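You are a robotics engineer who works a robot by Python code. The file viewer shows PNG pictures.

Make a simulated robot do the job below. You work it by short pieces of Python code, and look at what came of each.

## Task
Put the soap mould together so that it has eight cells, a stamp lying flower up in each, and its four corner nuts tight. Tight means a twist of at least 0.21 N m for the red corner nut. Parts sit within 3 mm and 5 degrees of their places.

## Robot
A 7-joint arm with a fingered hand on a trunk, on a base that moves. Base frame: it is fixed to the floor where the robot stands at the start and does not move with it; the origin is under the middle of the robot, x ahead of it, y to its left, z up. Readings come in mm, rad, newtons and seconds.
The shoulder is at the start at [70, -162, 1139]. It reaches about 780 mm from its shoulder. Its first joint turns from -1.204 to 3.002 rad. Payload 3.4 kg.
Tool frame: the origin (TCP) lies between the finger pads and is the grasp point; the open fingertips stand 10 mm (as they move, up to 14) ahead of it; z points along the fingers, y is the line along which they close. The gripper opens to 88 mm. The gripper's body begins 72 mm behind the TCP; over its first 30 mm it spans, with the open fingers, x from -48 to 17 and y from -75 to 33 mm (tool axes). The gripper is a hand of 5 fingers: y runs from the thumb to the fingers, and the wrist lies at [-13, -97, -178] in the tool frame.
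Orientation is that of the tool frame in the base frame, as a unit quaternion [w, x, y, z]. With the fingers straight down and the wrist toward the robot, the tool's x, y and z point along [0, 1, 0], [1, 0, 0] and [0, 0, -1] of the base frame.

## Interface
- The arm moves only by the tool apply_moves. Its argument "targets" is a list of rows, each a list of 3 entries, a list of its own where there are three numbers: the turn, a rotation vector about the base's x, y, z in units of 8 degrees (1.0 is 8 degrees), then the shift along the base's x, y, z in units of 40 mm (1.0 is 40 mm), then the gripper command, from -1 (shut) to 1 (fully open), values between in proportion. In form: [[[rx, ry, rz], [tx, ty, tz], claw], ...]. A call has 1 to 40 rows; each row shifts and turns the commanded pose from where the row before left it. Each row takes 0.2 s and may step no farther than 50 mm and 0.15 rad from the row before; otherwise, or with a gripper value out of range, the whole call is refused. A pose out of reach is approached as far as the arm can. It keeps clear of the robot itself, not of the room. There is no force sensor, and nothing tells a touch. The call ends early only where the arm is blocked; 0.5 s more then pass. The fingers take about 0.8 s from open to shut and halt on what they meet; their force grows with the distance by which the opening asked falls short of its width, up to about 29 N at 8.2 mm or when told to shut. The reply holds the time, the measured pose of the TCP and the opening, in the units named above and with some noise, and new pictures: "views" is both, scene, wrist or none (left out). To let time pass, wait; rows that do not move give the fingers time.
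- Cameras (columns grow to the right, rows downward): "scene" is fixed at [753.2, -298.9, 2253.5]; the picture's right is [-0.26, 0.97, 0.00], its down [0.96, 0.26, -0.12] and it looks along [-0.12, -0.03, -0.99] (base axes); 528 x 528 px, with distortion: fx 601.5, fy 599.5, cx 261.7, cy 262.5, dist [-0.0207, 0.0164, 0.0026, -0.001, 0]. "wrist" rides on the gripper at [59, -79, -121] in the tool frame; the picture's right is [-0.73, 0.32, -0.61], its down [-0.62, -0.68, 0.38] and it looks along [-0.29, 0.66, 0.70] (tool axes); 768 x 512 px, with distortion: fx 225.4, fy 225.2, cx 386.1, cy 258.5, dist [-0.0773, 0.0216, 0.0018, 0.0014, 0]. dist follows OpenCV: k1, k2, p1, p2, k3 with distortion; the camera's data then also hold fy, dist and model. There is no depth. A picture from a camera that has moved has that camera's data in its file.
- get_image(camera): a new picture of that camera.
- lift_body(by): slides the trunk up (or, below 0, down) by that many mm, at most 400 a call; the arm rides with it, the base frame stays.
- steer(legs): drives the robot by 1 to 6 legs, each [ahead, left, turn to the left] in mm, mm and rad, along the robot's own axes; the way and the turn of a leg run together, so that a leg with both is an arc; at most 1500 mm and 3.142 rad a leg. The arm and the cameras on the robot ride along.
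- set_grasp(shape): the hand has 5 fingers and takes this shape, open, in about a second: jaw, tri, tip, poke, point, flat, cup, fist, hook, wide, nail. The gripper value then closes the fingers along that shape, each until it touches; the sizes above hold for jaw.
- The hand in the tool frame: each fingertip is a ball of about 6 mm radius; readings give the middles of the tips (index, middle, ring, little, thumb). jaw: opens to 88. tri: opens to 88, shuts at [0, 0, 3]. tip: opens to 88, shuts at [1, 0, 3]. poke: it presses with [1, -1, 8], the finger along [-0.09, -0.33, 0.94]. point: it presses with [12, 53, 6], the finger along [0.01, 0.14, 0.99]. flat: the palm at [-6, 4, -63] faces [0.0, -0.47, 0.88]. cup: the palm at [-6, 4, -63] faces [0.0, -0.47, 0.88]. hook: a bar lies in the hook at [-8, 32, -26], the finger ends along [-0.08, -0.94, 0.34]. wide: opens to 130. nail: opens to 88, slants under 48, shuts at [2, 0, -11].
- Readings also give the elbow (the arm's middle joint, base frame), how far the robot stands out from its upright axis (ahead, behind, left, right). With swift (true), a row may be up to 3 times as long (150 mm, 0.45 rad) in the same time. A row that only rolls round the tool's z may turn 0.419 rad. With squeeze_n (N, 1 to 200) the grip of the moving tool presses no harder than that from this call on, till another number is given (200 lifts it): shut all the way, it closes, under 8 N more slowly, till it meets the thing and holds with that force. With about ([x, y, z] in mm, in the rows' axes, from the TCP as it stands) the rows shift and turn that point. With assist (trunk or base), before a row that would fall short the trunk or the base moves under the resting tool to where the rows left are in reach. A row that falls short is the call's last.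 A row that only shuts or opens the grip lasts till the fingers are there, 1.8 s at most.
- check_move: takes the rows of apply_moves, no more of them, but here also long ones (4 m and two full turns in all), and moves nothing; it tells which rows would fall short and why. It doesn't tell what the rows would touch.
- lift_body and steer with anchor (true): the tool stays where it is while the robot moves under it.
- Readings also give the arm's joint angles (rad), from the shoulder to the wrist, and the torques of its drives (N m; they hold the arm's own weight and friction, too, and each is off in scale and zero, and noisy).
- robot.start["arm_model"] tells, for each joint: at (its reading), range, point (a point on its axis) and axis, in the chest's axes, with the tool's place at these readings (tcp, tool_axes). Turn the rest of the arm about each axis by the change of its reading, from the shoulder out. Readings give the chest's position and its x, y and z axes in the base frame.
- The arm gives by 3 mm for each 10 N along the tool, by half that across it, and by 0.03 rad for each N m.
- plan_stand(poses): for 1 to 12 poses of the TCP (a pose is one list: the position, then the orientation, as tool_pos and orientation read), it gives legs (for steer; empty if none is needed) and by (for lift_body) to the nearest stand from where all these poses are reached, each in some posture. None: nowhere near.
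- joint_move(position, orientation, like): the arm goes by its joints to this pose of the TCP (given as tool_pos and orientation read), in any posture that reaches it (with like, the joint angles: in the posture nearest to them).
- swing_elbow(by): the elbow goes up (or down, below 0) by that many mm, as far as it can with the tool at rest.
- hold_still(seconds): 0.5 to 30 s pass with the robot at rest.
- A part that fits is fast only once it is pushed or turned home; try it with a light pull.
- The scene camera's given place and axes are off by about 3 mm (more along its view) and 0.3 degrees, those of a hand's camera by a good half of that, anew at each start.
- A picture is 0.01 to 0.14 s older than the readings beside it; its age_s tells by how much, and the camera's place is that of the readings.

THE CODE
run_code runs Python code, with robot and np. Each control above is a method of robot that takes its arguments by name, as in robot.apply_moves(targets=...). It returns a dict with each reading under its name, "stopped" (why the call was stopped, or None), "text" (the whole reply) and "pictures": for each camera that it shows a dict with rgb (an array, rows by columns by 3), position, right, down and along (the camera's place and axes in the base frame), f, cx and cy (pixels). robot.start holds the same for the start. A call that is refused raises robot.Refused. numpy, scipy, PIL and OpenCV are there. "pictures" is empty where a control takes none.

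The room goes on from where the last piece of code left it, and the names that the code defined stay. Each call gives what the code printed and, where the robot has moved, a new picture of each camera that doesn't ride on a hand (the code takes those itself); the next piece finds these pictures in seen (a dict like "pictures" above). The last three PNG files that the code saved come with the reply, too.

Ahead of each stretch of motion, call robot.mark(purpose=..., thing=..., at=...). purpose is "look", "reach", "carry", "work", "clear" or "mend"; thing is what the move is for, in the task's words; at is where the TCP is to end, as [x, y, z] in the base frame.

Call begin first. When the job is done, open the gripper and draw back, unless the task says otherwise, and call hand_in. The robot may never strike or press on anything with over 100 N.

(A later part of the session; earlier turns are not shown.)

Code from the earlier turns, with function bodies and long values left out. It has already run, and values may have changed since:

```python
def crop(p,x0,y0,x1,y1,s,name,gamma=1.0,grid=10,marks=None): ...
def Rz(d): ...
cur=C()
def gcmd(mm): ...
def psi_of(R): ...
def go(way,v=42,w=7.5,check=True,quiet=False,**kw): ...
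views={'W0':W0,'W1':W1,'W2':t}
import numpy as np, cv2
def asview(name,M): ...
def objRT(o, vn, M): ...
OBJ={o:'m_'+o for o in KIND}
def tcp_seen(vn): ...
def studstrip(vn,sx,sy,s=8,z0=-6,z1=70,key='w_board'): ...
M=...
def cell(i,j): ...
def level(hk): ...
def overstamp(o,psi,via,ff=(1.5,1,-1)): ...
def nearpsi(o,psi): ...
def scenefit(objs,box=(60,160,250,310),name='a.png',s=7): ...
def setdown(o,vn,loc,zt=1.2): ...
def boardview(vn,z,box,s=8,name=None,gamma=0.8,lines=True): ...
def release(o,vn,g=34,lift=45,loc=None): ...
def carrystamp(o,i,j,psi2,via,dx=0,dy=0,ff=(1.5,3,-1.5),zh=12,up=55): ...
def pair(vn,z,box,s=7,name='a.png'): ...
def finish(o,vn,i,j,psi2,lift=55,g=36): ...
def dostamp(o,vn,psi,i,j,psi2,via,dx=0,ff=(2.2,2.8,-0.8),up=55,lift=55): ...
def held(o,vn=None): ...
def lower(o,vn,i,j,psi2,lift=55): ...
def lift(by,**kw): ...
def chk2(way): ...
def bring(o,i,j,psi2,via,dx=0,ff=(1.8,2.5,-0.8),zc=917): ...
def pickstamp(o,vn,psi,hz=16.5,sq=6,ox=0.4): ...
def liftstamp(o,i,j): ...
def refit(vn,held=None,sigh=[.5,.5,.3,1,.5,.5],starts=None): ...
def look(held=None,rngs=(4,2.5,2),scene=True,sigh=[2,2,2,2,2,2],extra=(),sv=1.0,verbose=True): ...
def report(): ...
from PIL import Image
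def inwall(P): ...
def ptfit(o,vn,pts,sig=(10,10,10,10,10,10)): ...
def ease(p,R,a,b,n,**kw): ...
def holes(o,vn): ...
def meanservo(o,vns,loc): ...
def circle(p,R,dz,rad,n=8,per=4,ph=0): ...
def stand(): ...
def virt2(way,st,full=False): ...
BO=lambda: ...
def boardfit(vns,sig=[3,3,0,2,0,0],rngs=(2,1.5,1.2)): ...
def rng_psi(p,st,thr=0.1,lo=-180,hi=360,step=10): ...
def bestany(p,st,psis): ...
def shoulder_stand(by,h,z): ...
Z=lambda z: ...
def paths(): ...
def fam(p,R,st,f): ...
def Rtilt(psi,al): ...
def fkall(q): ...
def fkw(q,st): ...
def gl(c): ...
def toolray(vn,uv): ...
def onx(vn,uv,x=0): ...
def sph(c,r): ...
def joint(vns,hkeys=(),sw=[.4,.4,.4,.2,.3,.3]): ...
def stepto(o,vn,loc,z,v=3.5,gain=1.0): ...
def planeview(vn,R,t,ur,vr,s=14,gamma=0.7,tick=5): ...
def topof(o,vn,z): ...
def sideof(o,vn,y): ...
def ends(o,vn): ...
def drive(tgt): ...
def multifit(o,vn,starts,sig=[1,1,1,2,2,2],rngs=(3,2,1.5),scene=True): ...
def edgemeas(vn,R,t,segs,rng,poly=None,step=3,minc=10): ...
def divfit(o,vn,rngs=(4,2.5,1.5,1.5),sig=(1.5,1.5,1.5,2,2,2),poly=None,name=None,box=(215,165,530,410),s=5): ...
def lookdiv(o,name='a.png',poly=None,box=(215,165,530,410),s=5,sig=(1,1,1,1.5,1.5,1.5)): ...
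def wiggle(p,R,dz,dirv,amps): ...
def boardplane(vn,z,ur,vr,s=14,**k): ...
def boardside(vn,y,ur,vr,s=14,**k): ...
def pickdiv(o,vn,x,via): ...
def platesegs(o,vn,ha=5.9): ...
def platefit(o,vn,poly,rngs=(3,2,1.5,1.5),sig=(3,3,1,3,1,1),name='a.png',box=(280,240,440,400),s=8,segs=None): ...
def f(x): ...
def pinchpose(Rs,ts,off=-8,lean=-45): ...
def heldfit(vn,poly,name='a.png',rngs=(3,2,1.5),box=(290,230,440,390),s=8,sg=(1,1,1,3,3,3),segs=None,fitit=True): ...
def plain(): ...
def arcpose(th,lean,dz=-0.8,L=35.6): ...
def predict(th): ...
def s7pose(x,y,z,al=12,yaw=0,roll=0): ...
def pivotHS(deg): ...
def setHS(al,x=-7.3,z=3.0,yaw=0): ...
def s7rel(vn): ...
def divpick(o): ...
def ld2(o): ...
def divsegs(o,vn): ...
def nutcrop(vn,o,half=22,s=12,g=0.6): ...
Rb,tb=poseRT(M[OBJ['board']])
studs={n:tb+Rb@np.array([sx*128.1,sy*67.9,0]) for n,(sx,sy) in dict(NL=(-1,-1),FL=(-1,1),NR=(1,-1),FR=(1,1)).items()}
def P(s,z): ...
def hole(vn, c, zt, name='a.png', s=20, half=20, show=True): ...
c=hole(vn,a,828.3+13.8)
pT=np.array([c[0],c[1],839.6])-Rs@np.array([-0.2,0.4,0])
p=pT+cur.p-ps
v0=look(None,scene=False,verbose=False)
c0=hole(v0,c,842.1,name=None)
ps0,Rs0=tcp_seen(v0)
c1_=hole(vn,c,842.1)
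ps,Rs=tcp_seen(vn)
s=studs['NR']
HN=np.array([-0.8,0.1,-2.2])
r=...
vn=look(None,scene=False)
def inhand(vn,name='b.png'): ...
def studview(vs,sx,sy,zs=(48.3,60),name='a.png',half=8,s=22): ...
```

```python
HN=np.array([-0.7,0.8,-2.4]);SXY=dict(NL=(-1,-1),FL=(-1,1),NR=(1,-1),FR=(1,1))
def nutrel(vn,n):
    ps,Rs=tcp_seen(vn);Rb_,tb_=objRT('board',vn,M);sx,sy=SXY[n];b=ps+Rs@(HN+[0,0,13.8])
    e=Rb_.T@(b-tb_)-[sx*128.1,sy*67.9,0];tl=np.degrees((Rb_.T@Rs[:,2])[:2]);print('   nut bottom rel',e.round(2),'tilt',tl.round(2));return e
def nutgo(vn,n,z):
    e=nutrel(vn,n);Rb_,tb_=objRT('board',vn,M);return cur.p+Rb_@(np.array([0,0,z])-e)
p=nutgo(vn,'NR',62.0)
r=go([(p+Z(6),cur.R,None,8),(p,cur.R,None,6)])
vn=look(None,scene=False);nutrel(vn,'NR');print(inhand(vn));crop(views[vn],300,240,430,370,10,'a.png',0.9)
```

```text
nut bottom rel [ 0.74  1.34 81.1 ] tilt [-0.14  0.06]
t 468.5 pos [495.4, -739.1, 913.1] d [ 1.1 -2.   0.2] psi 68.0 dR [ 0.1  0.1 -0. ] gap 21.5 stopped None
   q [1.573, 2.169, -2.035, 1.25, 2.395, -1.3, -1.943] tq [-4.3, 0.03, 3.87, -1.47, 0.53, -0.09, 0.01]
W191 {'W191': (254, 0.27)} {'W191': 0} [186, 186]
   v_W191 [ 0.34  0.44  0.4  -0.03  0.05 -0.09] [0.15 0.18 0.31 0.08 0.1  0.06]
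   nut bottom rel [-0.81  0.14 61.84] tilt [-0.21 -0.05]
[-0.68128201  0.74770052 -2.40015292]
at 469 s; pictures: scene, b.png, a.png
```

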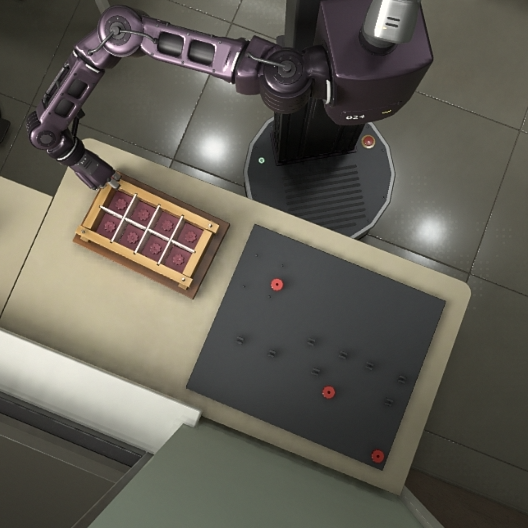

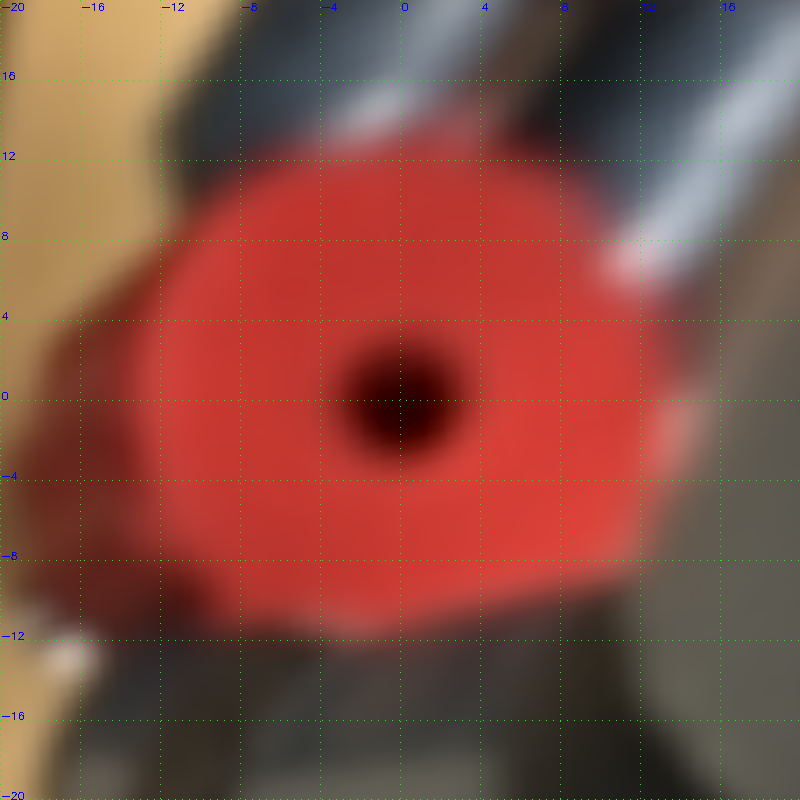

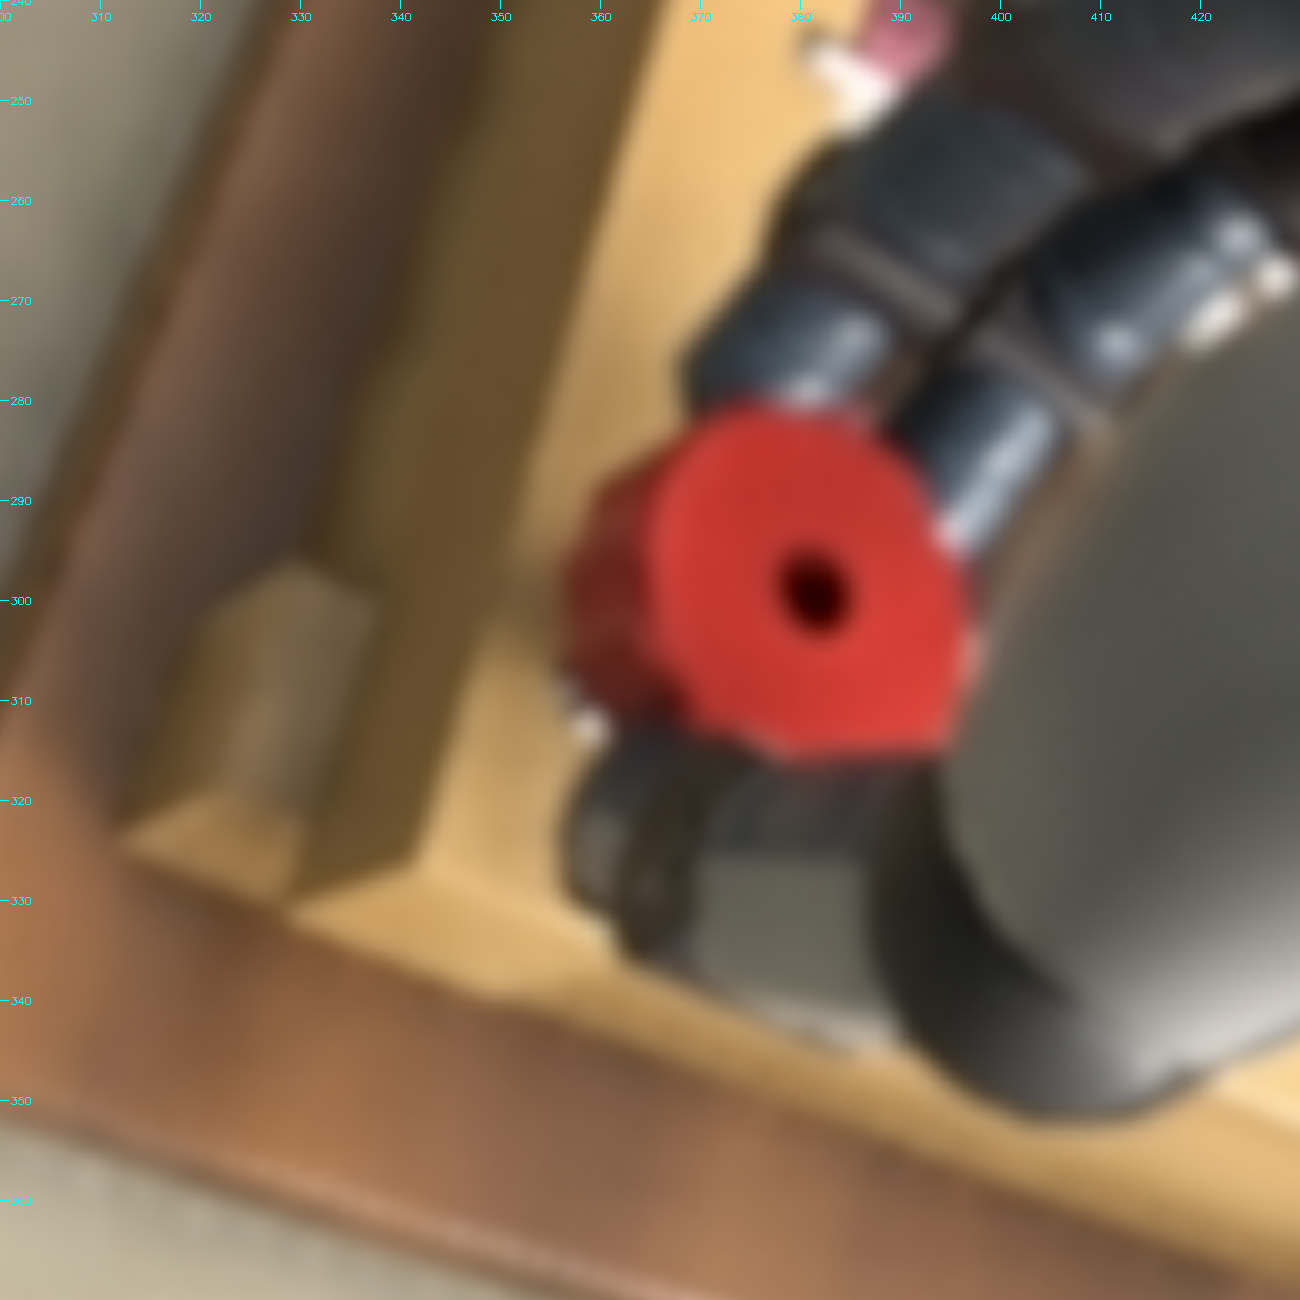

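```python
p=nutgo(vn,'NR',61.0)
r=go([(p,cur.R),(p-Z(3.2),cur.R,None,1.6)])
vn=look(None,scene=False);nutrel(vn,'NR');print(inhand(vn));crop(views[vn],300,240,430,370,10,'a.png',0.9);print(r['fingertips'])
```

```text
nut bottom rel [-0.81  0.14 61.84] tilt [-0.21 -0.05]
t 469.5 pos [496.7, -738.7, 908.7] d [ 2.7 -0.8 -0.2] psi 68.0 dR [ 0.1  0.1 -0. ] gap 21.8 stopped None
   q [1.587, 2.164, -2.053, 1.236, 2.395, -1.299, -1.951] tq [-4.44, 0.26, 3.78, -1.69, 0.31, 0.1, 0.0]
W192 {'W192': (262, 0.3)} {'W192': 0} [194, 194]
   v_W192 [ 0.39  0.18 -0.37 -0.05  0.07 -0.12] [0.14 0.17 0.29 0.07 0.09 0.06]
   nut bottom rel [-0.31  0.26 58.06] tilt [-0.18 -0.07]
[-1.23488433  0.80726528 -2.40094967]
[[7.6, 13.9, 2.0], [-8.0, 16.1, 3.0], [-20.9, -3.4, -54.8], [-30.8, -5.0, -58.7], [0.3, -17.9, 1.8]]
at 469 s; pictures: scene, b.png, a.png
```

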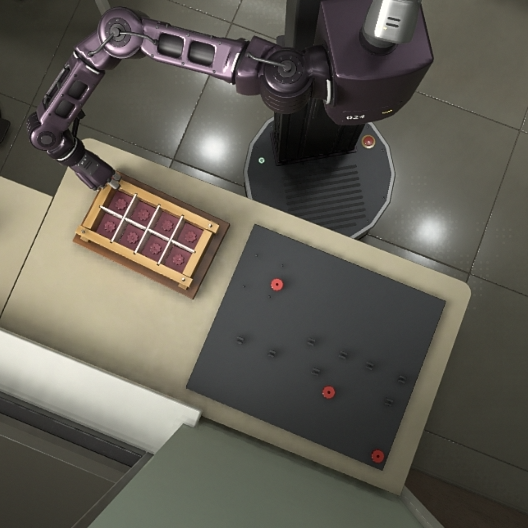

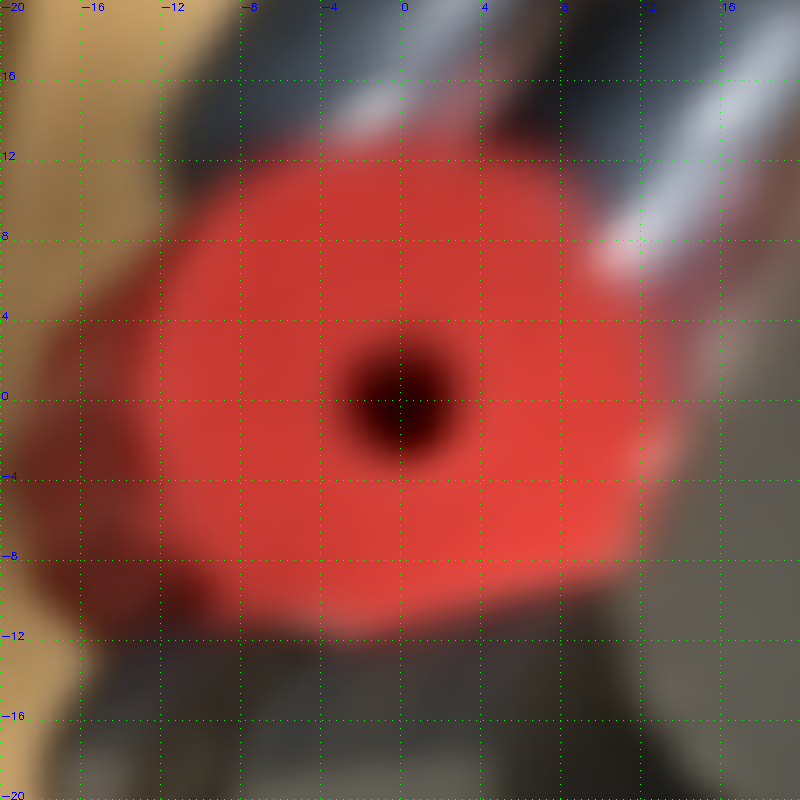

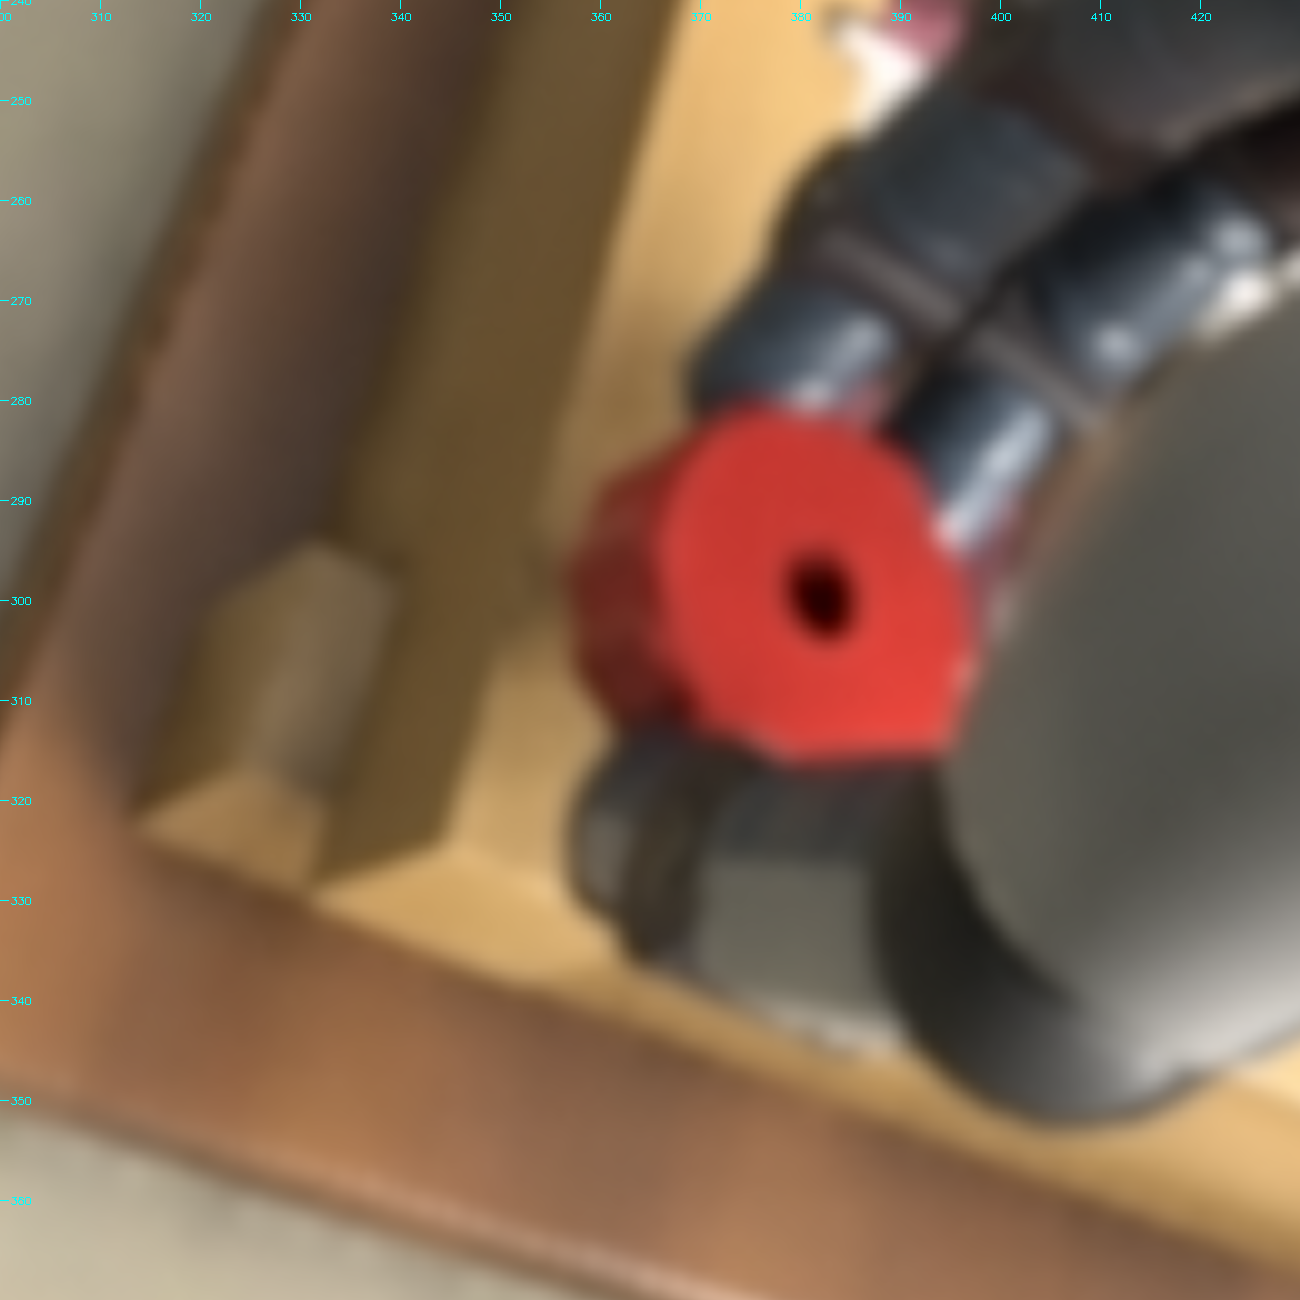

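```python
r=go([(cur.p-Z(2.5),cur.R,None,1.3)])
vn=look(None,scene=False);nutrel(vn,'NR');print(inhand(vn));crop(views[vn],300,240,430,370,10,'a.png',0.9);print(r['fingertips'])
```

```text
t 470.1 pos [495.3, -738.9, 905.7] d [ 1.3 -1.  -0.7] psi 68.0 dR [ 0.1  0.1 -0. ] gap 21.8 stopped None
   q [1.592, 2.164, -2.063, 1.236, 2.395, -1.293, -1.955] tq [-4.17, 0.88, 3.62, -1.22, 0.37, 0.03, -0.01]
W193 {'W193': (267, 0.38)} {'W193': 0} [197, 198]
   v_W193 [ 0.68  0.53  0.59 -0.01 -0.   -0.09] [0.15 0.16 0.29 0.07 0.1  0.06]
   nut bottom rel [-0.37  0.2  55.65] tilt [-0.14  0.02]
[-1.29390238  0.88718201 -2.39986949]
[[7.6, 13.9, 2.0], [-8.0, 16.1, 3.0], [-20.9, -3.4, -54.8], [-30.8, -5.0, -58.7], [0.3, -17.9, 1.8]]
at 470 s; pictures: scene, b.png, a.png
```

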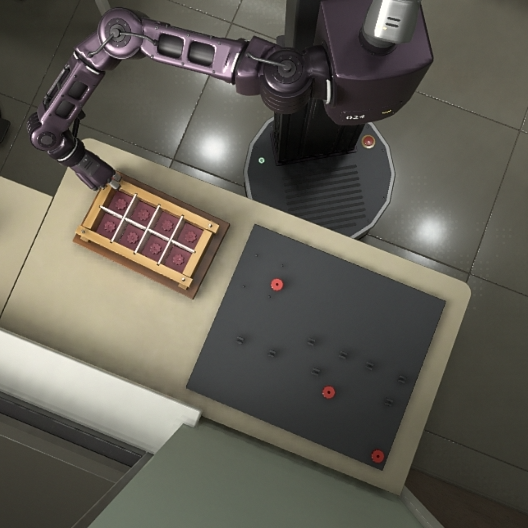

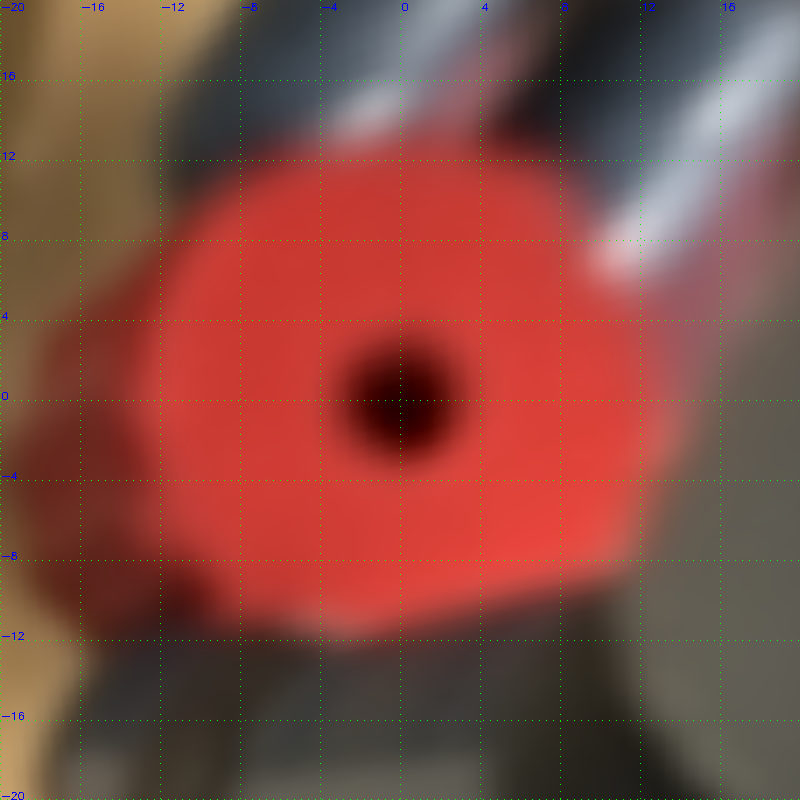

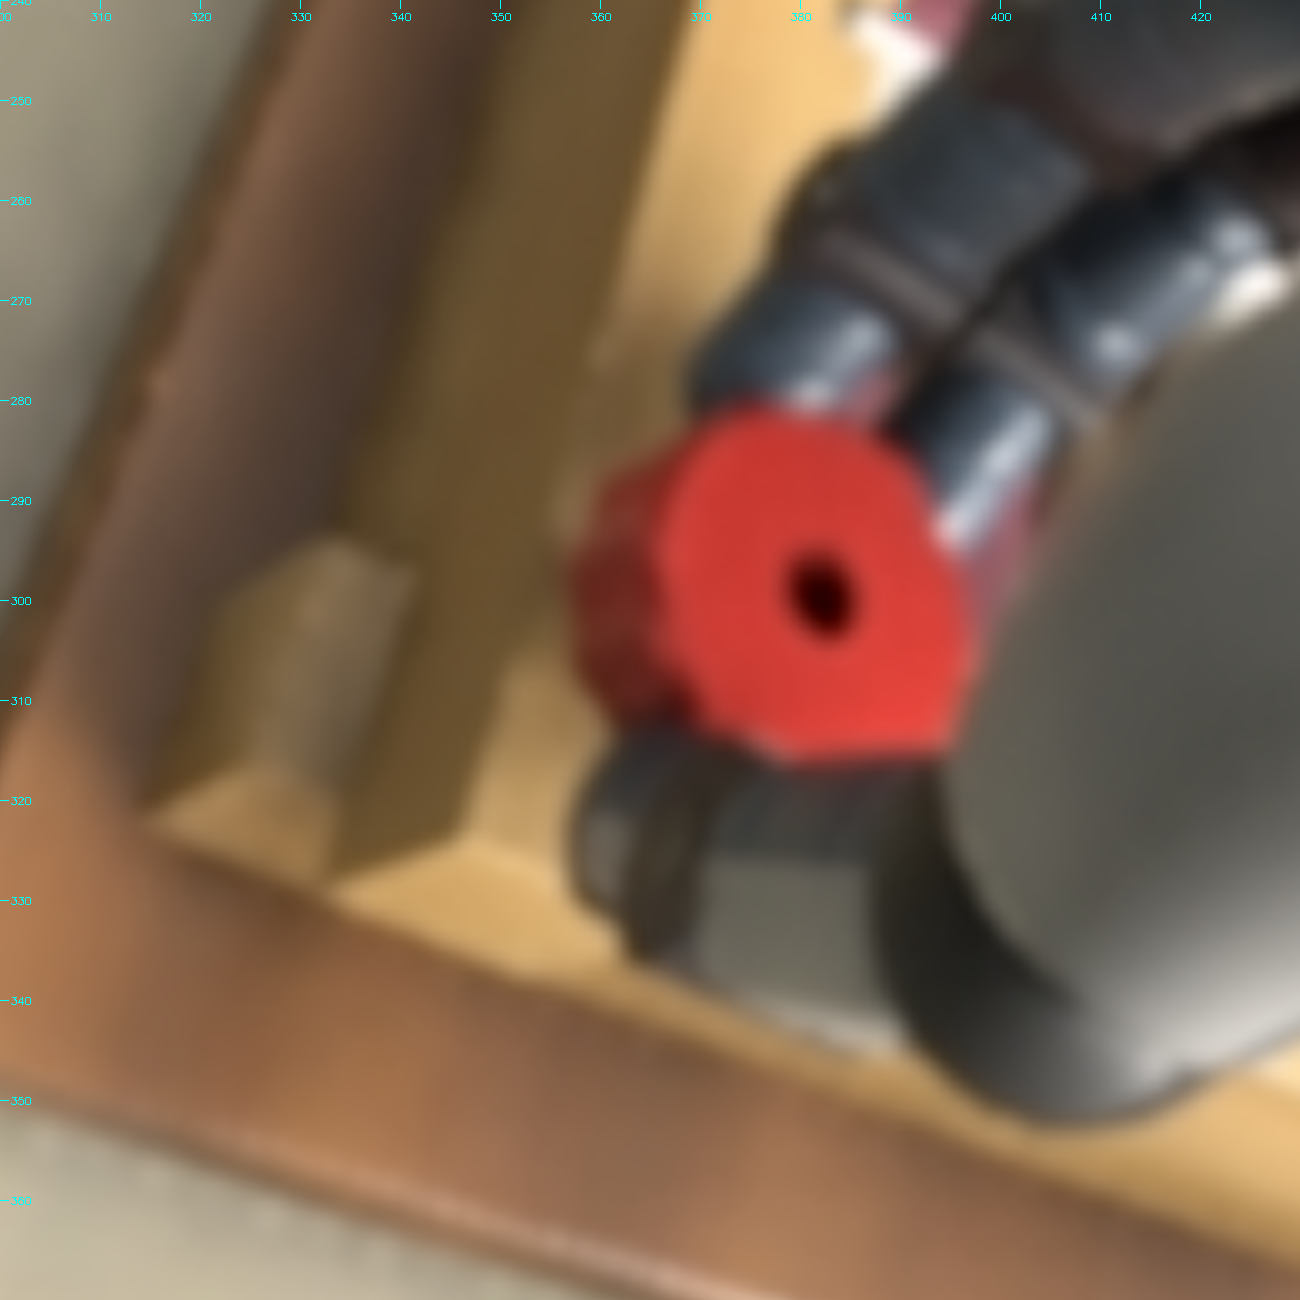

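```python
r=go([(cur.p-Z(2.5),cur.R,None,1.3)])
vn=look(None,scene=False);nutrel(vn,'NR');print(inhand(vn,None));crop(views[vn],300,240,430,370,7,'a.png',0.9);print(r['fingertips'])
```

```text
t 470.7 pos [496.1, -738.2, 904.2] d [ 2.1 -0.3  0.3] psi 68.0 dR [ 0.2 -0.  -0. ] gap 21.8 stopped None
   q [1.6, 2.161, -2.073, 1.229, 2.395, -1.292, -1.96] tq [-4.54, 1.03, 3.96, -1.97, 0.21, 0.19, -0.06]
W194 {'W194': (264, 0.38)} {'W194': 0} [196, 196]
   v_W194 [ 0.48 -0.32  0.52 -0.06  0.02 -0.14] [0.15 0.16 0.3  0.08 0.1  0.06]
   nut bottom rel [-0.55  0.57 53.25] tilt [-0.21 -0.01]
[-1.01360664  0.93613516 -2.39978917]
[[6.4, 15.9, 2.9], [-8.0, 16.1, 3.0], [-20.9, -3.4, -54.8], [-30.8, -5.0, -58.7], [0.3, -17.9, 1.8]]
at 471 s; pictures: scene, a.png
```

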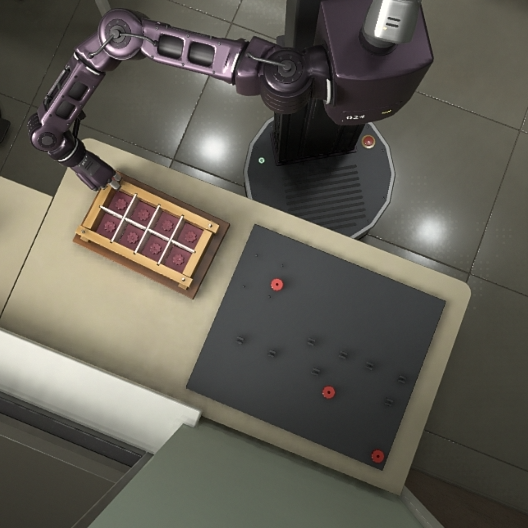

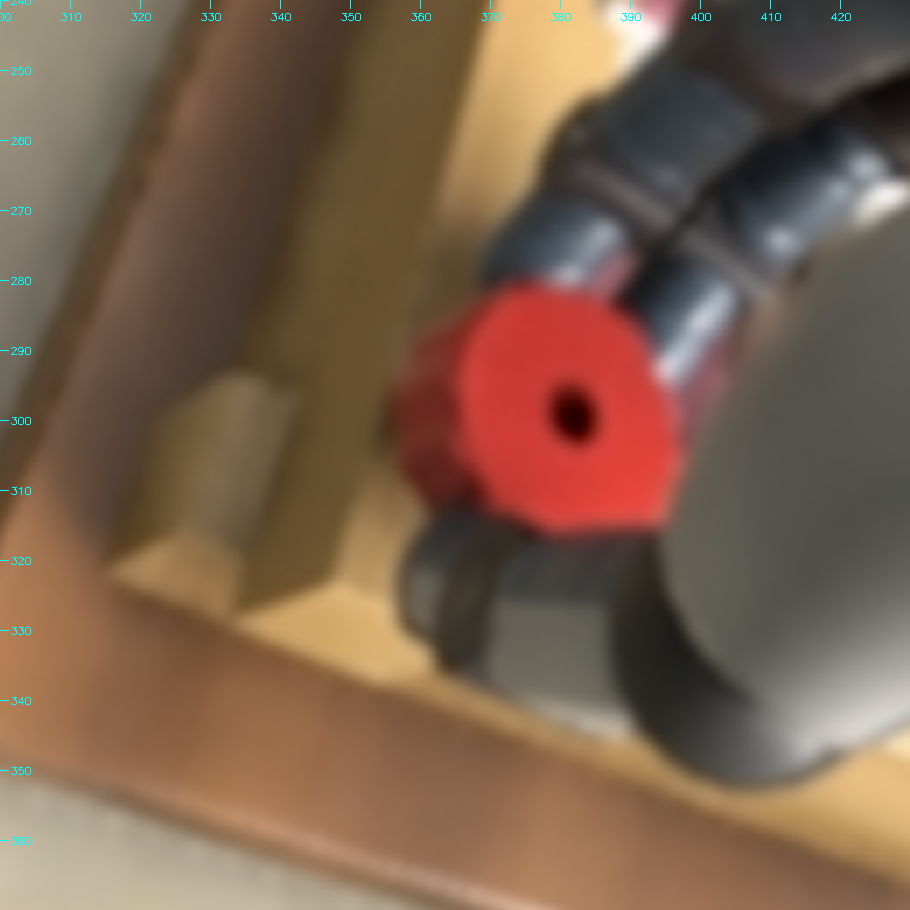

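```python
r=go([(cur.p-Z(2.5),cur.R,None,1.3)])
vn=look(None,scene=False);nutrel(vn,'NR');print(inhand(vn,None));crop(views[vn],300,240,430,370,7,'a.png',0.9);print(r['fingertips'])
```

```text
t 471.3 pos [496.5, -738.1, 903.3] d [ 2.5 -0.2  1.9] psi 68.0 dR [ 0.2 -0.2 -0. ] gap 21.6 stopped None
   q [1.604, 2.161, -2.077, 1.225, 2.395, -1.292, -1.962] tq [-4.18, -0.29, 3.0, -1.87, 0.08, 0.27, 0.02]
W195 {'W195': (276, 0.37)} {'W195': 0} [202, 202]
   v_W195 [-0.51  1.38 -0.03  0.03  0.05 -0.09] [0.15 0.16 0.29 0.08 0.1  0.06]
   nut bottom rel [-0.73  0.19 52.25] tilt [-0.24  0.1 ]
[-1.26986248  1.27541247 -2.39733332]
[[6.4, 15.9, 2.9], [-8.0, 16.1, 3.0], [-20.9, -3.4, -54.8], [-30.8, -5.0, -58.7], [0.3, -17.9, 1.8]]
at 471 s; pictures: scene, a.png
```

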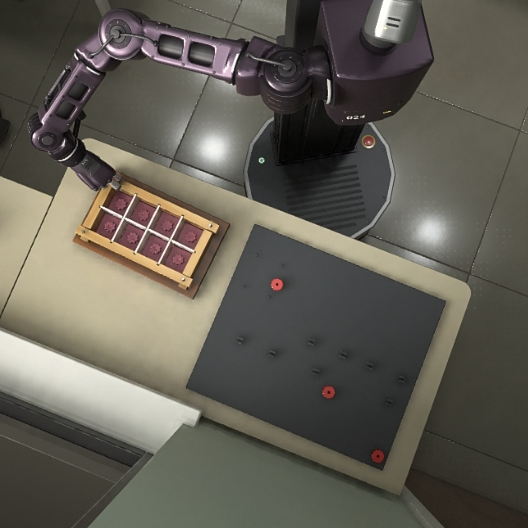

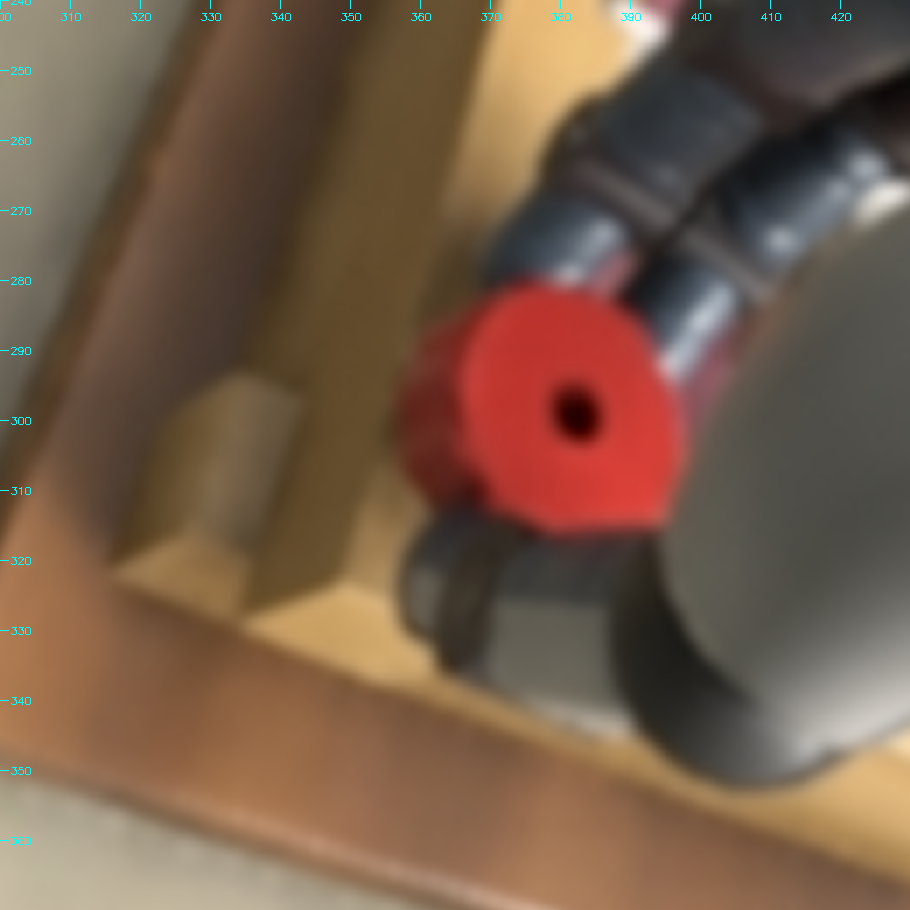

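```python
HN=np.array([-1.0,0.8,-2.4])
def turn(psi2,dz=0,shift=(0,0),w=8.4,g=None,**kw):
    a0=psi_of(cur.R);h=HN*[1,1,0];ax=cur.p+cur.R@h;n=int(np.ceil(abs(psi2-a0)/w));way=[]
    for i in range(1,n+1):
        f=i/n;R=Rz((psi2-a0)*f)@cur.R;way.append((ax+np.array([shift[0],shift[1],dz])*f-R@h,R,g,50))
    return go(way,w=8.55,**kw)
LOG=[]
def nutlook(n,name='a.png'):
    vn=look(None,scene=False,verbose=False);e=nutrel(vn,n);h=inhand(vn,None);ps,Rs=tcp_seen(vn)
    print('  ',vn,'v',M['v_'+vn].round(2),'hole in hand',h.round(2),'psi seen-cmd',round((psi_of(Rs)-psi_of(cur.R)+180)%360-180,2),'cmd-seen',(cur.p-ps).round(2),np.array(cur.r['fingertips'])[[0,1,4]].tolist())
    LOG.append((vn,n,psi_of(cur.R),cur.p-ps,e,h))
    if name: crop(views[vn],280,220,460,390,7,name,0.9)
    return vn,e
robot.mark(purpose='work',thing='corner nut',at=[float(v) for v in cur.p-Z(3)])
r=turn(23,dz=0,shift=(Rb@[0.5,-0.2,0])[:2])
vn,e=nutlook('NR')
```

```text
t 472.8 pos [495.7, -737.7, 902.6] d [ 1.9 -0.3  1.2] psi 23.1 dR [ 0.2 -0.4  0.1] gap 21.7 stopped None
   q [1.419, 2.367, -2.049, 1.606, 2.466, -0.646, -1.347] tq [-6.7, 3.29, 2.76, -1.66, 0.01, 0.26, 0.02]
   nut bottom rel [-0.31  0.55 51.84] tilt [-0.05  0.4 ]
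   W196 v [-0.89 -0.49  0.06 -0.04  0.05  0.23] hole in hand [-1.74  1.27 -2.39] psi seen-cmd 0.39 cmd-seen [-2.54  0.91 -1.67] [[6.9, 15.1, 3.2], [-7.1, 15.4, 3.8], [-0.5, -16.8, 2.5]]
at 473 s; pictures: scene, a.png
```

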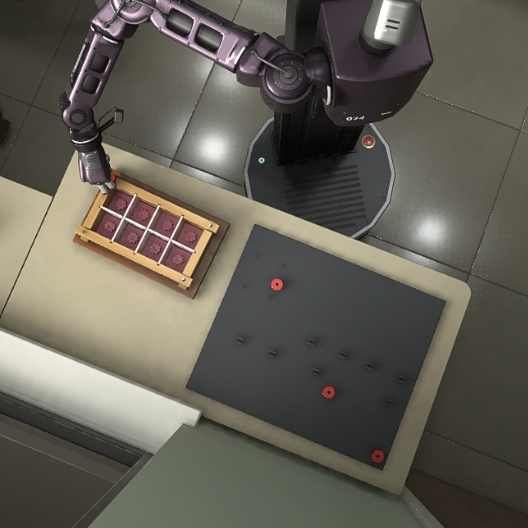

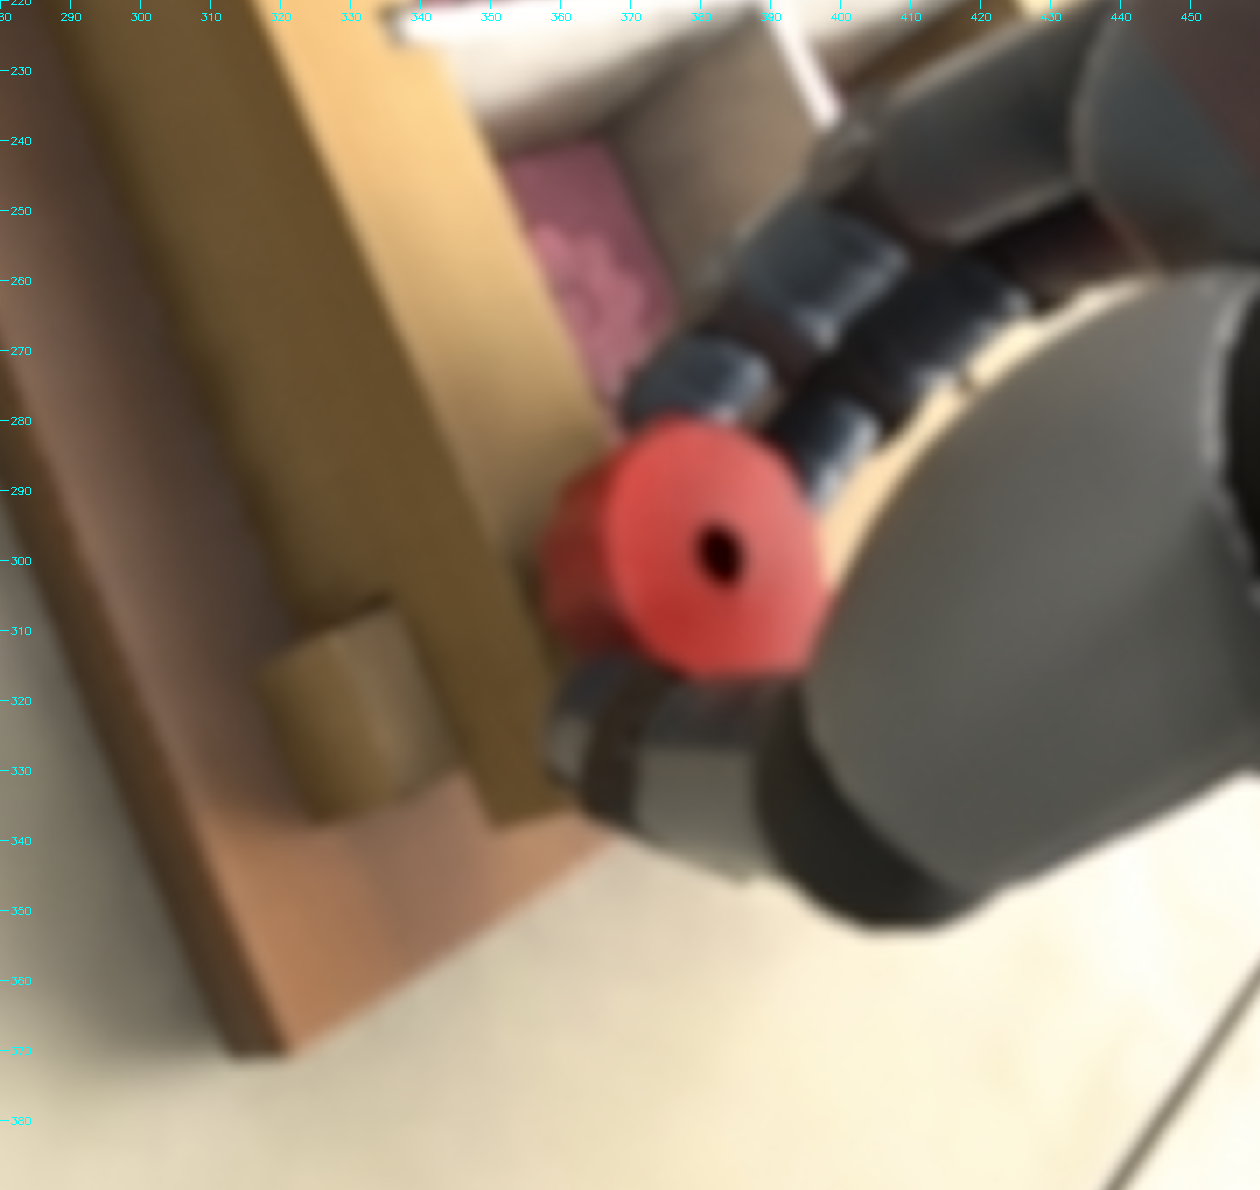

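```python
def nuttop(vn,n):
    ps,Rs=tcp_seen(vn);Rb_,tb_=objRT('board',vn,M);sx,sy=SXY[n];A=tb_+Rb_@np.array([sx*128.1,sy*67.9,0])
    o=np.array(asview(vn,M)['position']);g=np.array([A[0],A[1],(ps+Rs@HN)[2]]);c=hole(vn,g,g[2],name=None);d=c-o
    t=(A-o)[:2]@d[:2]/(d[:2]@d[:2]);q=o+t*d;side=np.cross(d[:2]/np.linalg.norm(d[:2]),(A-o)[:2])
    return round(q[2]-tb_[2]-13.8,2),round(float(side),2)
print([(v,nuttop(v,'NR')) for v in('W191','W192','W193','W194','W195','W196')])
r=turn(-30,dz=-0.3,shift=(Rb@[0.2,-0.4,0])[:2])
vn,e=nutlook('NR');print(nuttop(vn,'NR'))
```

```text
[('W191', (np.float64(62.52), -0.45)), ('W192', (np.float64(58.91), 0.41)), ('W193', (np.float64(56.59), 0.3)), ('W194', (np.float64(54.49), 0.18)), ('W195', (np.float64(53.77), -0.22)), ('W196', (np.float64(53.3), -0.01))]
t 474.7 pos [496.2, -737.9, 902.3] d [ 1.9 -1.1  1.2] psi -30.0 dR [-0.1 -0.3  0. ] gap 21.3 stopped None
   q [0.679, 2.194, -1.991, 2.0, 2.634, 0.393, -0.414] tq [-4.71, 8.89, 0.2, -1.27, 0.2, 0.15, 0.01]
   nut bottom rel [ 0.87  0.24 52.15] tilt [ 0.3  -0.07]
   W197 v [ 0.53 -0.39 -0.47 -0.09  0.41  0.14] hole in hand [-1.08  1.57 -2.4 ] psi seen-cmd 0.18 cmd-seen [-2.56  1.83 -2.28] [[7.0, 16.4, 3.7], [-7.1, 15.4, 3.8], [0.3, -16.9, 2.2]]
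(np.float64(53.88), -0.17)
at 475 s; pictures: scene, a.png
```

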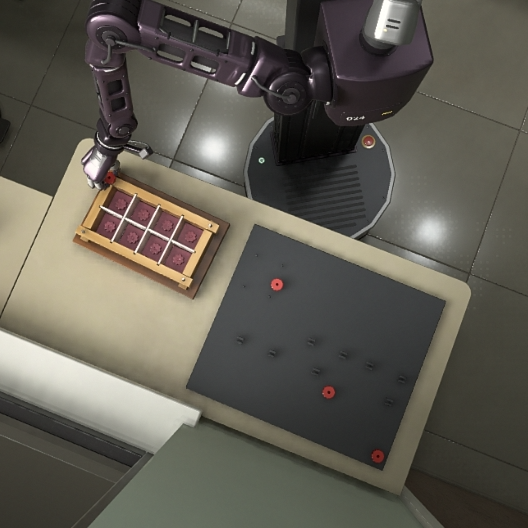

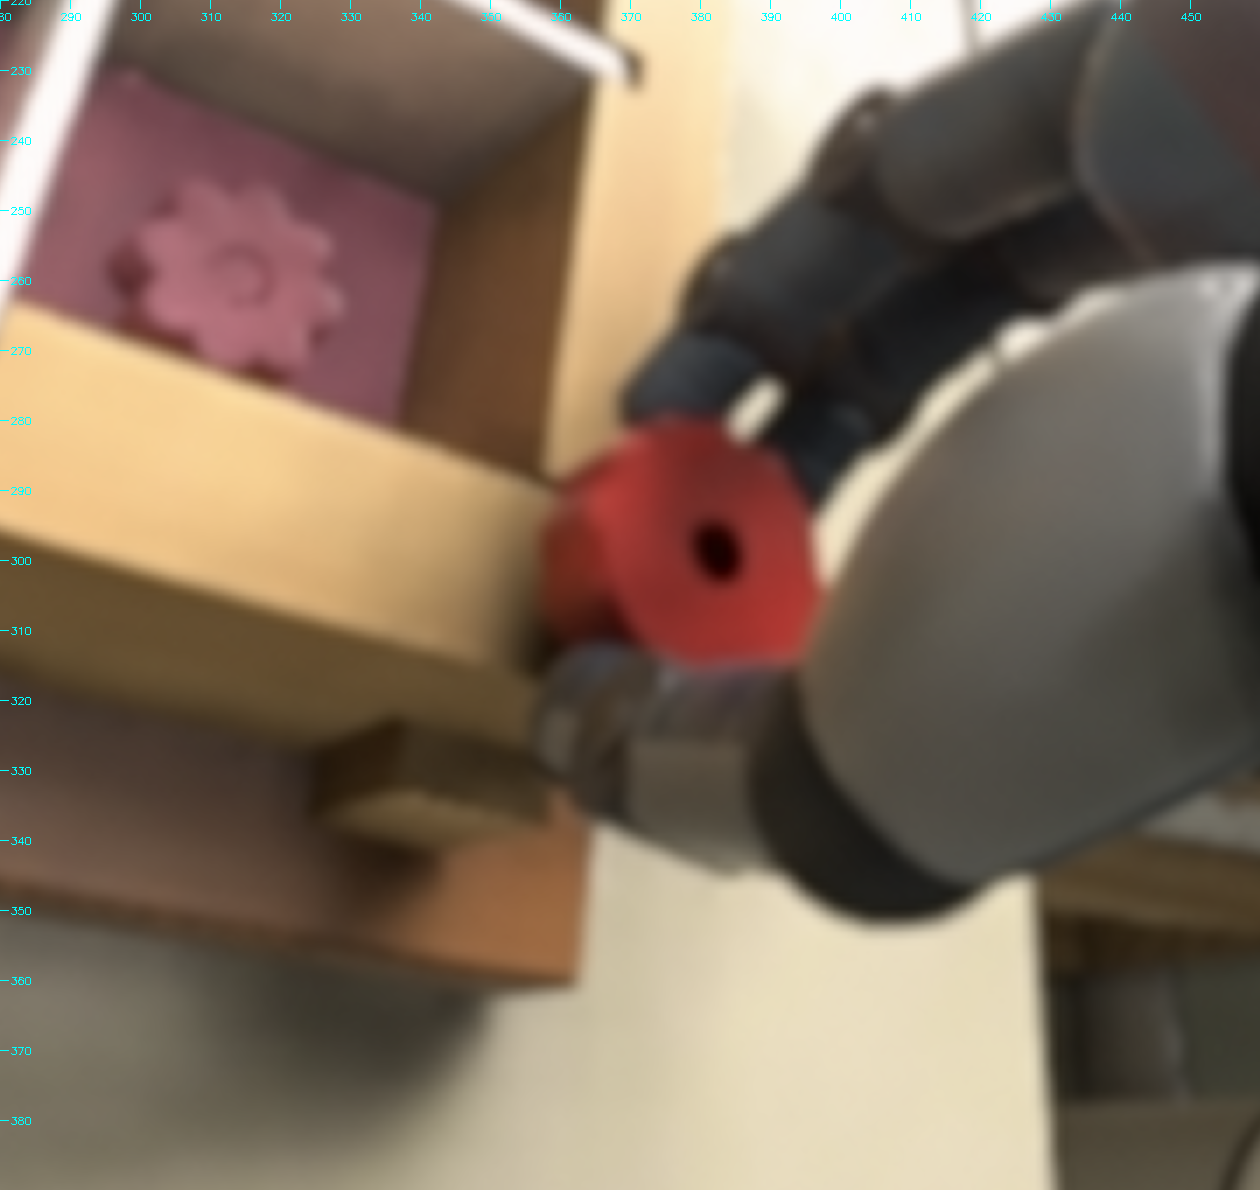

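```python
for t_ in(-100,-120,-140): print(t_,chk2([(cur.p,t_)])[:200])
r=turn(-100,dz=-0.2,shift=(Rb@[-0.6,-0.2,0])[:2])
vn,e=nutlook('NR');print(nuttop(vn,'NR'))
```

```text
-100 every row is in reach
-120 every row is in reach
-140 every row is in reach
t 476.9 pos [498.6, -737.9, 901.7] d [ 3.1 -1.1  0.8] psi -100.2 dR [-0.  -0.1 -0.2] gap 21.5 stopped None
   q [-1.154, 2.435, -1.019, 2.037, 2.85, 0.309, 1.543] tq [5.63, 5.26, -2.12, -0.75, 0.02, 0.06, 0.03]
   nut bottom rel [ 0.3   0.7  50.78] tilt [-0.24 -0.46]
   W198 v [ 1.41 -1.45 -0.81  0.18  0.61  0.5 ] hole in hand [-2.18  2.53 -2.4 ] psi seen-cmd 0.33 cmd-seen [-3.27  2.09 -1.11] [[7.0, 14.9, 3.4], [-7.1, 15.4, 3.8], [-1.0, -16.7, 2.2]]
(np.float64(52.99), -0.98)
at 477 s; pictures: scene, a.png
```

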